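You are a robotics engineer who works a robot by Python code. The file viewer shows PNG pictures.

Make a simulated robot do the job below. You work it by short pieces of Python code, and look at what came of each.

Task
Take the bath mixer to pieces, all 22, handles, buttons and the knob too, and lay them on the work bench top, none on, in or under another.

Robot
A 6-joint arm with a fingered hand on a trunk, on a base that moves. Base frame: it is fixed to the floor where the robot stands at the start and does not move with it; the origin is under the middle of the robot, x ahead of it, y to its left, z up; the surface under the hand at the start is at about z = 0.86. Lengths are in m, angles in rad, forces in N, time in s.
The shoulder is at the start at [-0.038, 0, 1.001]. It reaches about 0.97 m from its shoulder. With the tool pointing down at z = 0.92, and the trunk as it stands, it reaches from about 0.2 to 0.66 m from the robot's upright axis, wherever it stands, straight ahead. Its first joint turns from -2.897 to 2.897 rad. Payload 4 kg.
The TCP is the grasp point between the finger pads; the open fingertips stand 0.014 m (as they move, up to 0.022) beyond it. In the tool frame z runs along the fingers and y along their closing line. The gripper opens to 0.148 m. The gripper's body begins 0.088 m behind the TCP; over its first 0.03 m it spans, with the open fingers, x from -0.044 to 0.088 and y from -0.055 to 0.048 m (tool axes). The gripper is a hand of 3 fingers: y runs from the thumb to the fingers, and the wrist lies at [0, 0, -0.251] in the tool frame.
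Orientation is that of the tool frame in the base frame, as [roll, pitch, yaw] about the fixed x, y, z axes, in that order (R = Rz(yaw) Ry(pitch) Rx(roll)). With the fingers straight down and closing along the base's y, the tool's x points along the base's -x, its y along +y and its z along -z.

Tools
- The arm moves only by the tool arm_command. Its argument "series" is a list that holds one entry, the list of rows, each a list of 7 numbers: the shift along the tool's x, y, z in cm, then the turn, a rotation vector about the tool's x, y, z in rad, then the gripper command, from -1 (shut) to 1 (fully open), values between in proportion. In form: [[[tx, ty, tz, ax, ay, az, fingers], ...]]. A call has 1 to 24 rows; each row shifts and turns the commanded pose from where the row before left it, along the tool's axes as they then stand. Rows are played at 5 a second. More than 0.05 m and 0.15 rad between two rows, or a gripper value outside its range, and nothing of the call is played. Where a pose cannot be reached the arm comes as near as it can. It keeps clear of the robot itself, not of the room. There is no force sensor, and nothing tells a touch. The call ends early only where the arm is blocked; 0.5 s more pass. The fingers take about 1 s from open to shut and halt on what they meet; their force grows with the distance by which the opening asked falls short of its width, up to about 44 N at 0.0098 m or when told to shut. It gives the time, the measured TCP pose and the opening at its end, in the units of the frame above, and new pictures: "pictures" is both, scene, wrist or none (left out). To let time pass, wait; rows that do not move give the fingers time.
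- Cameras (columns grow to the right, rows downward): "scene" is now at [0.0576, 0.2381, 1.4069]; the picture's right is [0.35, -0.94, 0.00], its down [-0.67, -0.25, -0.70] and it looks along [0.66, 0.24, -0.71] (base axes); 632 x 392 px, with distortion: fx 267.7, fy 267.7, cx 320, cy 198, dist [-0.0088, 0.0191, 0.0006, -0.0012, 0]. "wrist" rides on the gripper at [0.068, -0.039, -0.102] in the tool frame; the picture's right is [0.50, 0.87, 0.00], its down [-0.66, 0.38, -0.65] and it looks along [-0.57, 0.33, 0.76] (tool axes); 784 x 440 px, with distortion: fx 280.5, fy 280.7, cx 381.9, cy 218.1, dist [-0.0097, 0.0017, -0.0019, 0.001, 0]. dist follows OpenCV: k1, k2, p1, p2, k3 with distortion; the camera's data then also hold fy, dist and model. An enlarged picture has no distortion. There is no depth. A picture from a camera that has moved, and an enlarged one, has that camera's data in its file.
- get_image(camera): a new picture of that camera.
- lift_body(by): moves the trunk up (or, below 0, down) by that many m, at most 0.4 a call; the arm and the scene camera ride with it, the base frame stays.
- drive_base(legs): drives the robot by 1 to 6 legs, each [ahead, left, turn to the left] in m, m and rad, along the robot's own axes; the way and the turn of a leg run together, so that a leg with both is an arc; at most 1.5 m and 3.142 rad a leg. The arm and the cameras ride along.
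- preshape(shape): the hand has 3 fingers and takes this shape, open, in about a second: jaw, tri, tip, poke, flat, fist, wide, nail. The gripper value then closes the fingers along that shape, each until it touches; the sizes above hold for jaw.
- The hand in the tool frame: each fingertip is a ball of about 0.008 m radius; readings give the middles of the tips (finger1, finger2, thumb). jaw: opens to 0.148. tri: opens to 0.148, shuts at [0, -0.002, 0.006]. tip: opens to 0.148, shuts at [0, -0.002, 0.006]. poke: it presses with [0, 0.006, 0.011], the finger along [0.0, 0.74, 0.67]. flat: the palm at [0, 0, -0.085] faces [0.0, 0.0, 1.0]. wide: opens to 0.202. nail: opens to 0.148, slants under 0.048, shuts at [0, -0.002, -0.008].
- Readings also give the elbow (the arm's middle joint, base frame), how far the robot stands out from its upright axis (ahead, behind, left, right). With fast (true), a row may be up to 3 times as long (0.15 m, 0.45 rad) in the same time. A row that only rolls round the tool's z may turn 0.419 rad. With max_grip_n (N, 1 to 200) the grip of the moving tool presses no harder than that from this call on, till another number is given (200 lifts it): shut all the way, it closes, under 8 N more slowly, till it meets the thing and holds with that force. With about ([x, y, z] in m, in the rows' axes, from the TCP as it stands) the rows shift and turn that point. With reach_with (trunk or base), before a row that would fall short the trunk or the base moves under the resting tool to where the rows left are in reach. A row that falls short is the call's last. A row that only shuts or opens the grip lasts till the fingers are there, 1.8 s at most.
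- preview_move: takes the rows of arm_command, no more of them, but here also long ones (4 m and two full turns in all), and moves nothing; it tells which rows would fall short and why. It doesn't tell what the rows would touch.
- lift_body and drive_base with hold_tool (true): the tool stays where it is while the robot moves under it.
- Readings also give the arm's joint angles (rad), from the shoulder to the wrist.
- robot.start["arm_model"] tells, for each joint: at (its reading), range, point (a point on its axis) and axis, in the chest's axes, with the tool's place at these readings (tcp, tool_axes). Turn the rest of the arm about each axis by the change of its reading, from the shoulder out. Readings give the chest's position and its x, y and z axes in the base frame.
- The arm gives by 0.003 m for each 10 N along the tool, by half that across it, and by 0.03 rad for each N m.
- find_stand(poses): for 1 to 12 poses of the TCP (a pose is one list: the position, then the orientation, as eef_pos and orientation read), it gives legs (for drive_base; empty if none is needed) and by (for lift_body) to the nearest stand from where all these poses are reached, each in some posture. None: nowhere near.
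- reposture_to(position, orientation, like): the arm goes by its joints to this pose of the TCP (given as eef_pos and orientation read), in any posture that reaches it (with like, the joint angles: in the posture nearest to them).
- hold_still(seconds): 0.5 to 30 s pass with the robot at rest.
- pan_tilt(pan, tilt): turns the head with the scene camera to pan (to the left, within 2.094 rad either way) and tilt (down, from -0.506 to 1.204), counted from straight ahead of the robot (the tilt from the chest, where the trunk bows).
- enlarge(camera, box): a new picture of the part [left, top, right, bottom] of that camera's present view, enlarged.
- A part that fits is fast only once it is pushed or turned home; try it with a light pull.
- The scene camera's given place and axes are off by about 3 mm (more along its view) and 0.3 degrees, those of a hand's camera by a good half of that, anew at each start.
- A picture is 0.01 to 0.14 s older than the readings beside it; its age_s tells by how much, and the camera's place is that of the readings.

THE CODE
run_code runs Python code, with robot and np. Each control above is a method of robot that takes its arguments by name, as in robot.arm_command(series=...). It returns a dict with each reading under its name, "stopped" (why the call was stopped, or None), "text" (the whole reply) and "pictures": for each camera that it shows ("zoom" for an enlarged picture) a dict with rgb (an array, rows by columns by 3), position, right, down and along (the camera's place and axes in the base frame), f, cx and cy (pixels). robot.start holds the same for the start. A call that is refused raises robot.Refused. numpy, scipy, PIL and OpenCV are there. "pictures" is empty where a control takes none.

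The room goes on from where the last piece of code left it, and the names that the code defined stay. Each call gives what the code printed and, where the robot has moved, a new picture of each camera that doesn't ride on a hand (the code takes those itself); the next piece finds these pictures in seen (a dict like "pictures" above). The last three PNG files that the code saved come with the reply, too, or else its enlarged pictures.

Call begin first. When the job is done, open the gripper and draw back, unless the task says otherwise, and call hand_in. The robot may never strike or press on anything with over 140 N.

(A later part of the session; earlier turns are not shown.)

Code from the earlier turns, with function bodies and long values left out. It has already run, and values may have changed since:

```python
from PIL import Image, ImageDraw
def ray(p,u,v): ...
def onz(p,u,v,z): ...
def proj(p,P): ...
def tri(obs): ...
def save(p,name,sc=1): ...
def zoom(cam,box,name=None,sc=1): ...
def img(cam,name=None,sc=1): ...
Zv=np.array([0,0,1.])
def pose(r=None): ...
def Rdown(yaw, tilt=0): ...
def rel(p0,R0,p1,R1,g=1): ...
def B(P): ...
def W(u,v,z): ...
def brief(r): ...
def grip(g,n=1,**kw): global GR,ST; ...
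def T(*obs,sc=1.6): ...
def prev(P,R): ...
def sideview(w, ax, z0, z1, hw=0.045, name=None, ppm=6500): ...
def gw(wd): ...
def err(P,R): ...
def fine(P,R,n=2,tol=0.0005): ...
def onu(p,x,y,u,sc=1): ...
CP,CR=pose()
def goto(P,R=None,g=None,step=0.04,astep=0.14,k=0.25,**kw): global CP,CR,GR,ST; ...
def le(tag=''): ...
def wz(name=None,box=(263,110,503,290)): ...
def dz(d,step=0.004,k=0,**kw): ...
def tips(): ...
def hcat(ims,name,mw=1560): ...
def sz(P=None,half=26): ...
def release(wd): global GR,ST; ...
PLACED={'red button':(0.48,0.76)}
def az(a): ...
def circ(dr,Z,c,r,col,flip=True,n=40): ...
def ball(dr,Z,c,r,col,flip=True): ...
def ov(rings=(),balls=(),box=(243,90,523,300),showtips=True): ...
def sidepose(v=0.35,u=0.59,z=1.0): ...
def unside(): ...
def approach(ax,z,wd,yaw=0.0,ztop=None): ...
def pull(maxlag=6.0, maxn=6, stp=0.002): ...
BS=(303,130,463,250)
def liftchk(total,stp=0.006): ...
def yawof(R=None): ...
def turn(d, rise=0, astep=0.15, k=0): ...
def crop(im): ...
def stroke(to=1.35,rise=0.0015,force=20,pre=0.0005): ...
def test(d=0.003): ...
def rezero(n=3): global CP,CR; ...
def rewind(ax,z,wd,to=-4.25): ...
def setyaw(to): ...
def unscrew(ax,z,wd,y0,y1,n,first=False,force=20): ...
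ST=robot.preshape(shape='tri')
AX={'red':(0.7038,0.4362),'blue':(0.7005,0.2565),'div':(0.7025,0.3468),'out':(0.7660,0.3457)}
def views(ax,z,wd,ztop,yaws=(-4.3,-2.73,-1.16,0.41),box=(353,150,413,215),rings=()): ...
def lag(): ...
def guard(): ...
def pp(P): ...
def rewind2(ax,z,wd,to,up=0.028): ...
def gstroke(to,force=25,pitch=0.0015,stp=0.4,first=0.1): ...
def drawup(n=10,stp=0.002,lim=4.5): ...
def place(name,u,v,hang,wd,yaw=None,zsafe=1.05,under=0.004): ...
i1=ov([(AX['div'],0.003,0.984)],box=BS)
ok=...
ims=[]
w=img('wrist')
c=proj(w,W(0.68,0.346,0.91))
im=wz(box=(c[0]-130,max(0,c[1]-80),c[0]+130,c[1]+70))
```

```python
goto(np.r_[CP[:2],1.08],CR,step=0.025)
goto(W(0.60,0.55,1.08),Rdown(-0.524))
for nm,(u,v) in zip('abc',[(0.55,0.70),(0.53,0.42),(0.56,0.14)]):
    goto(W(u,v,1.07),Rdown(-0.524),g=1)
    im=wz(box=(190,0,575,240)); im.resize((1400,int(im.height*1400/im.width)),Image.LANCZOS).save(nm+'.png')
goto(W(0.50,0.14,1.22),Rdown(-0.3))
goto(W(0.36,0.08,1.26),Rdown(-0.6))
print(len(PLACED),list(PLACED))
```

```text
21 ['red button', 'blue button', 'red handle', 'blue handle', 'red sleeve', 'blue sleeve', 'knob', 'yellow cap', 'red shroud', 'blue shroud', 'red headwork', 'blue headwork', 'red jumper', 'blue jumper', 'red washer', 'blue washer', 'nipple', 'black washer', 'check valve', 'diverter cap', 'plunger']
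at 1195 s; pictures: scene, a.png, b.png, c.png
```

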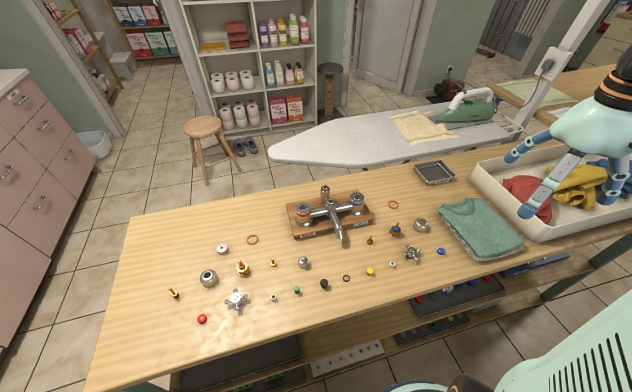

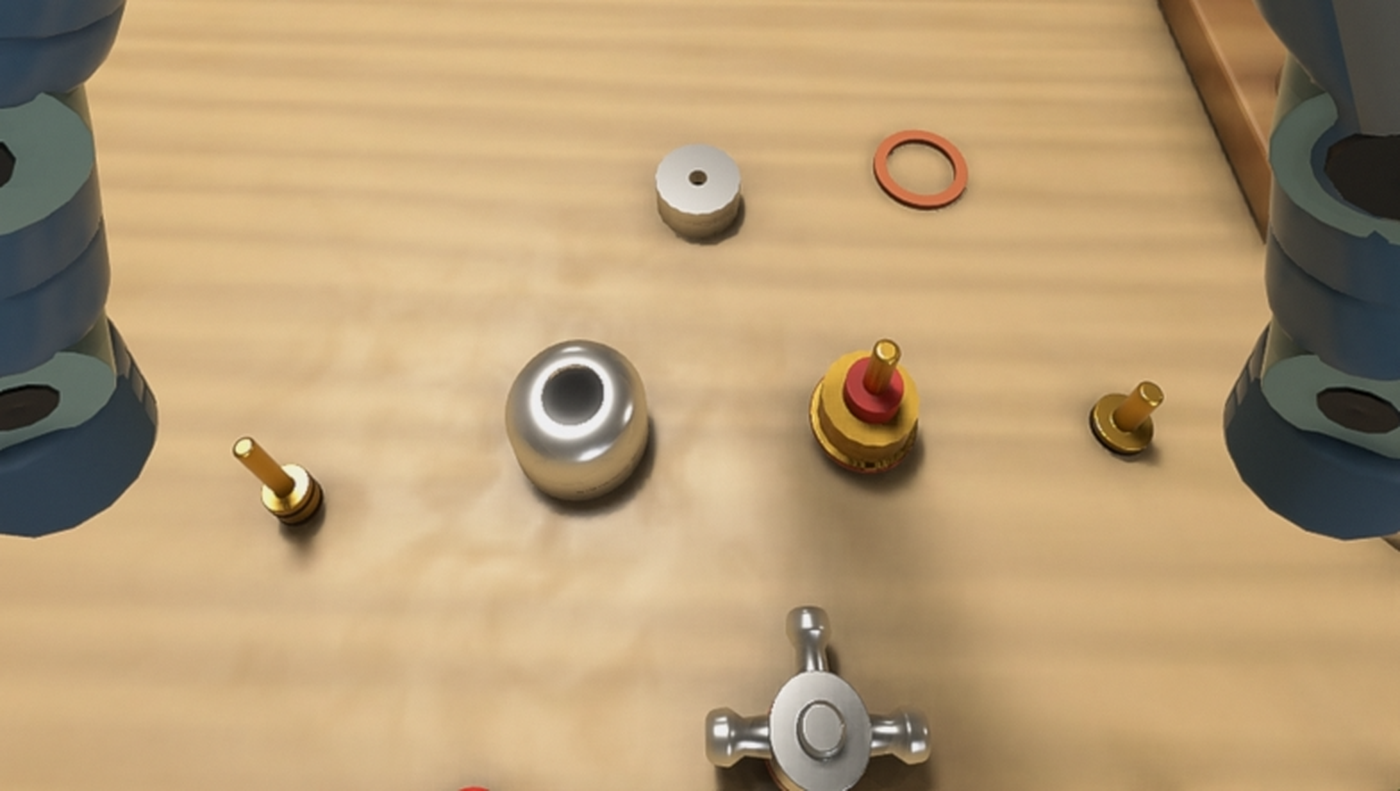

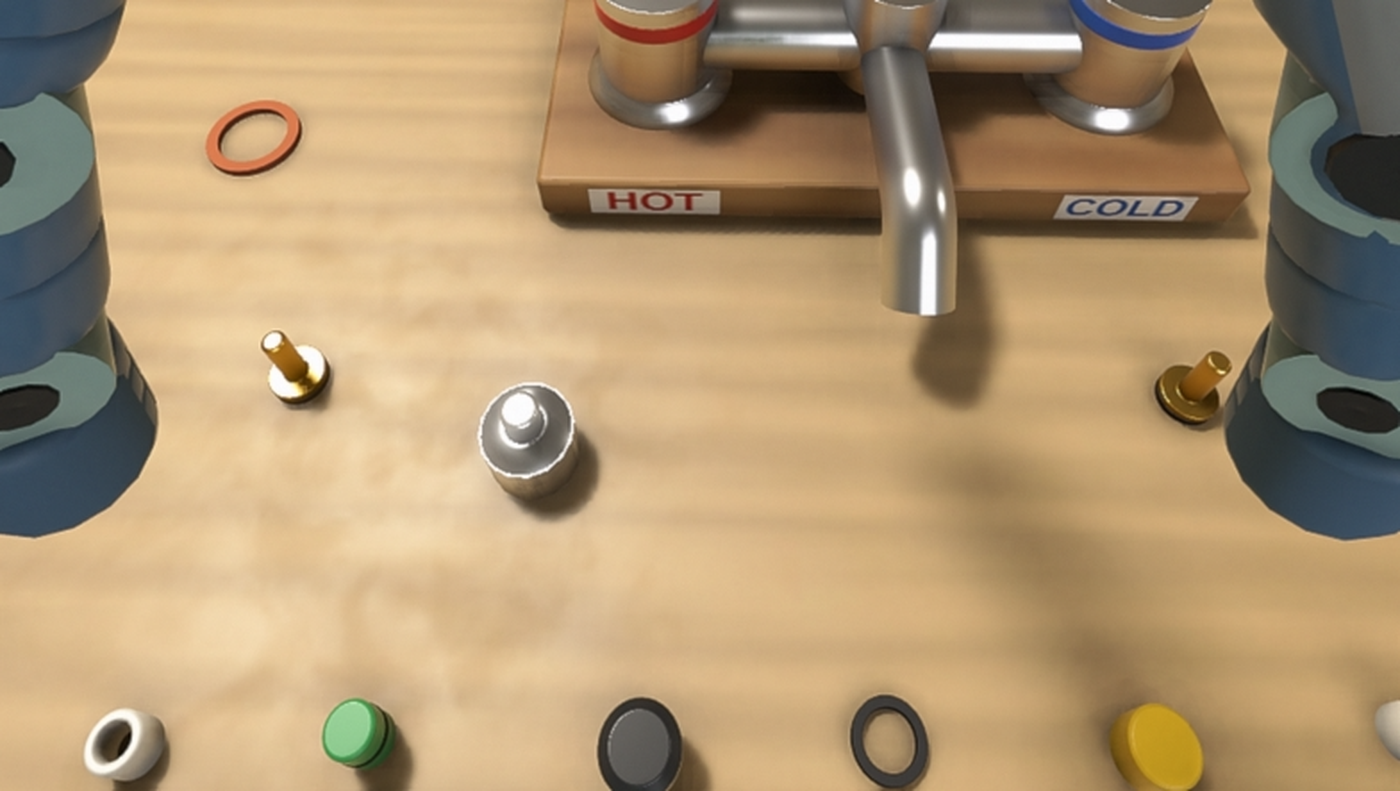

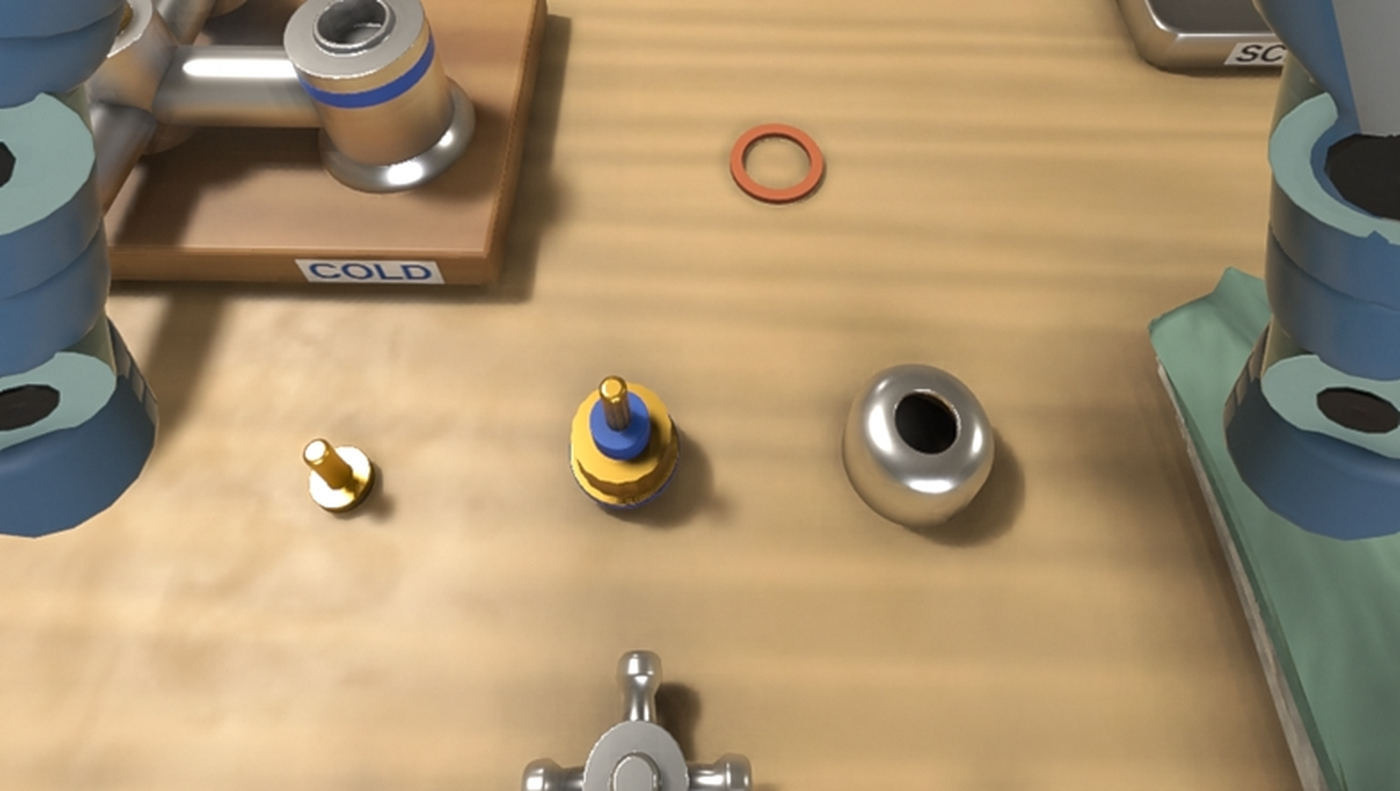

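```python
ST=robot.hold_still(seconds=5); print(ST['gripper_width'],B(ST['eef_pos']))
zoom('scene',[155,170,465,340],'a.png',2.2)
```

```text
0.1477 [0.3619 0.0814 1.2573]
at 1200 s; pictures: scene, a.png
```

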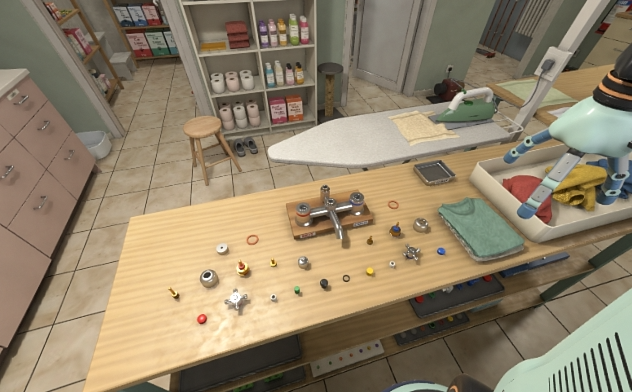

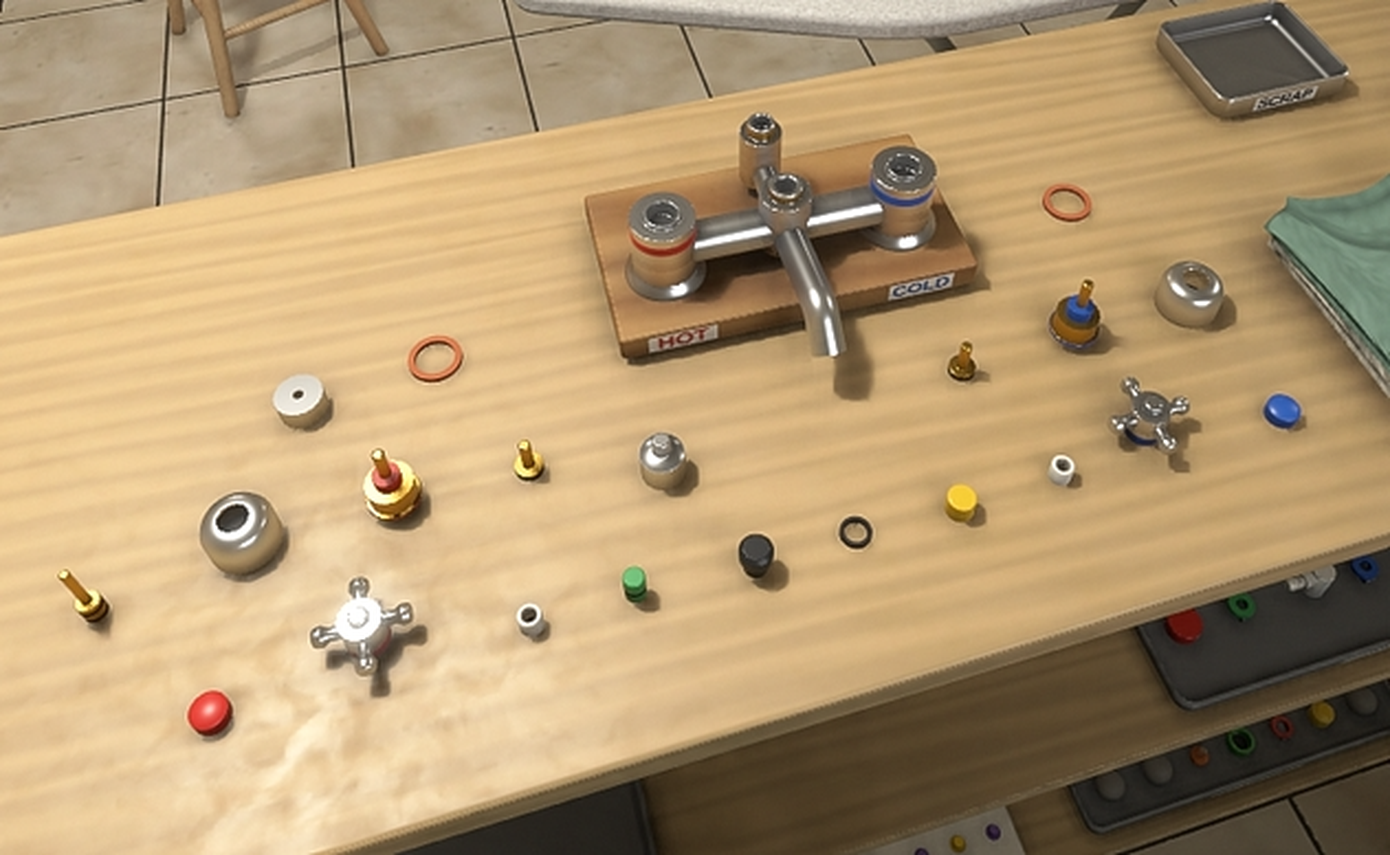

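Request:
hand_in()

```text
Handed in.
```

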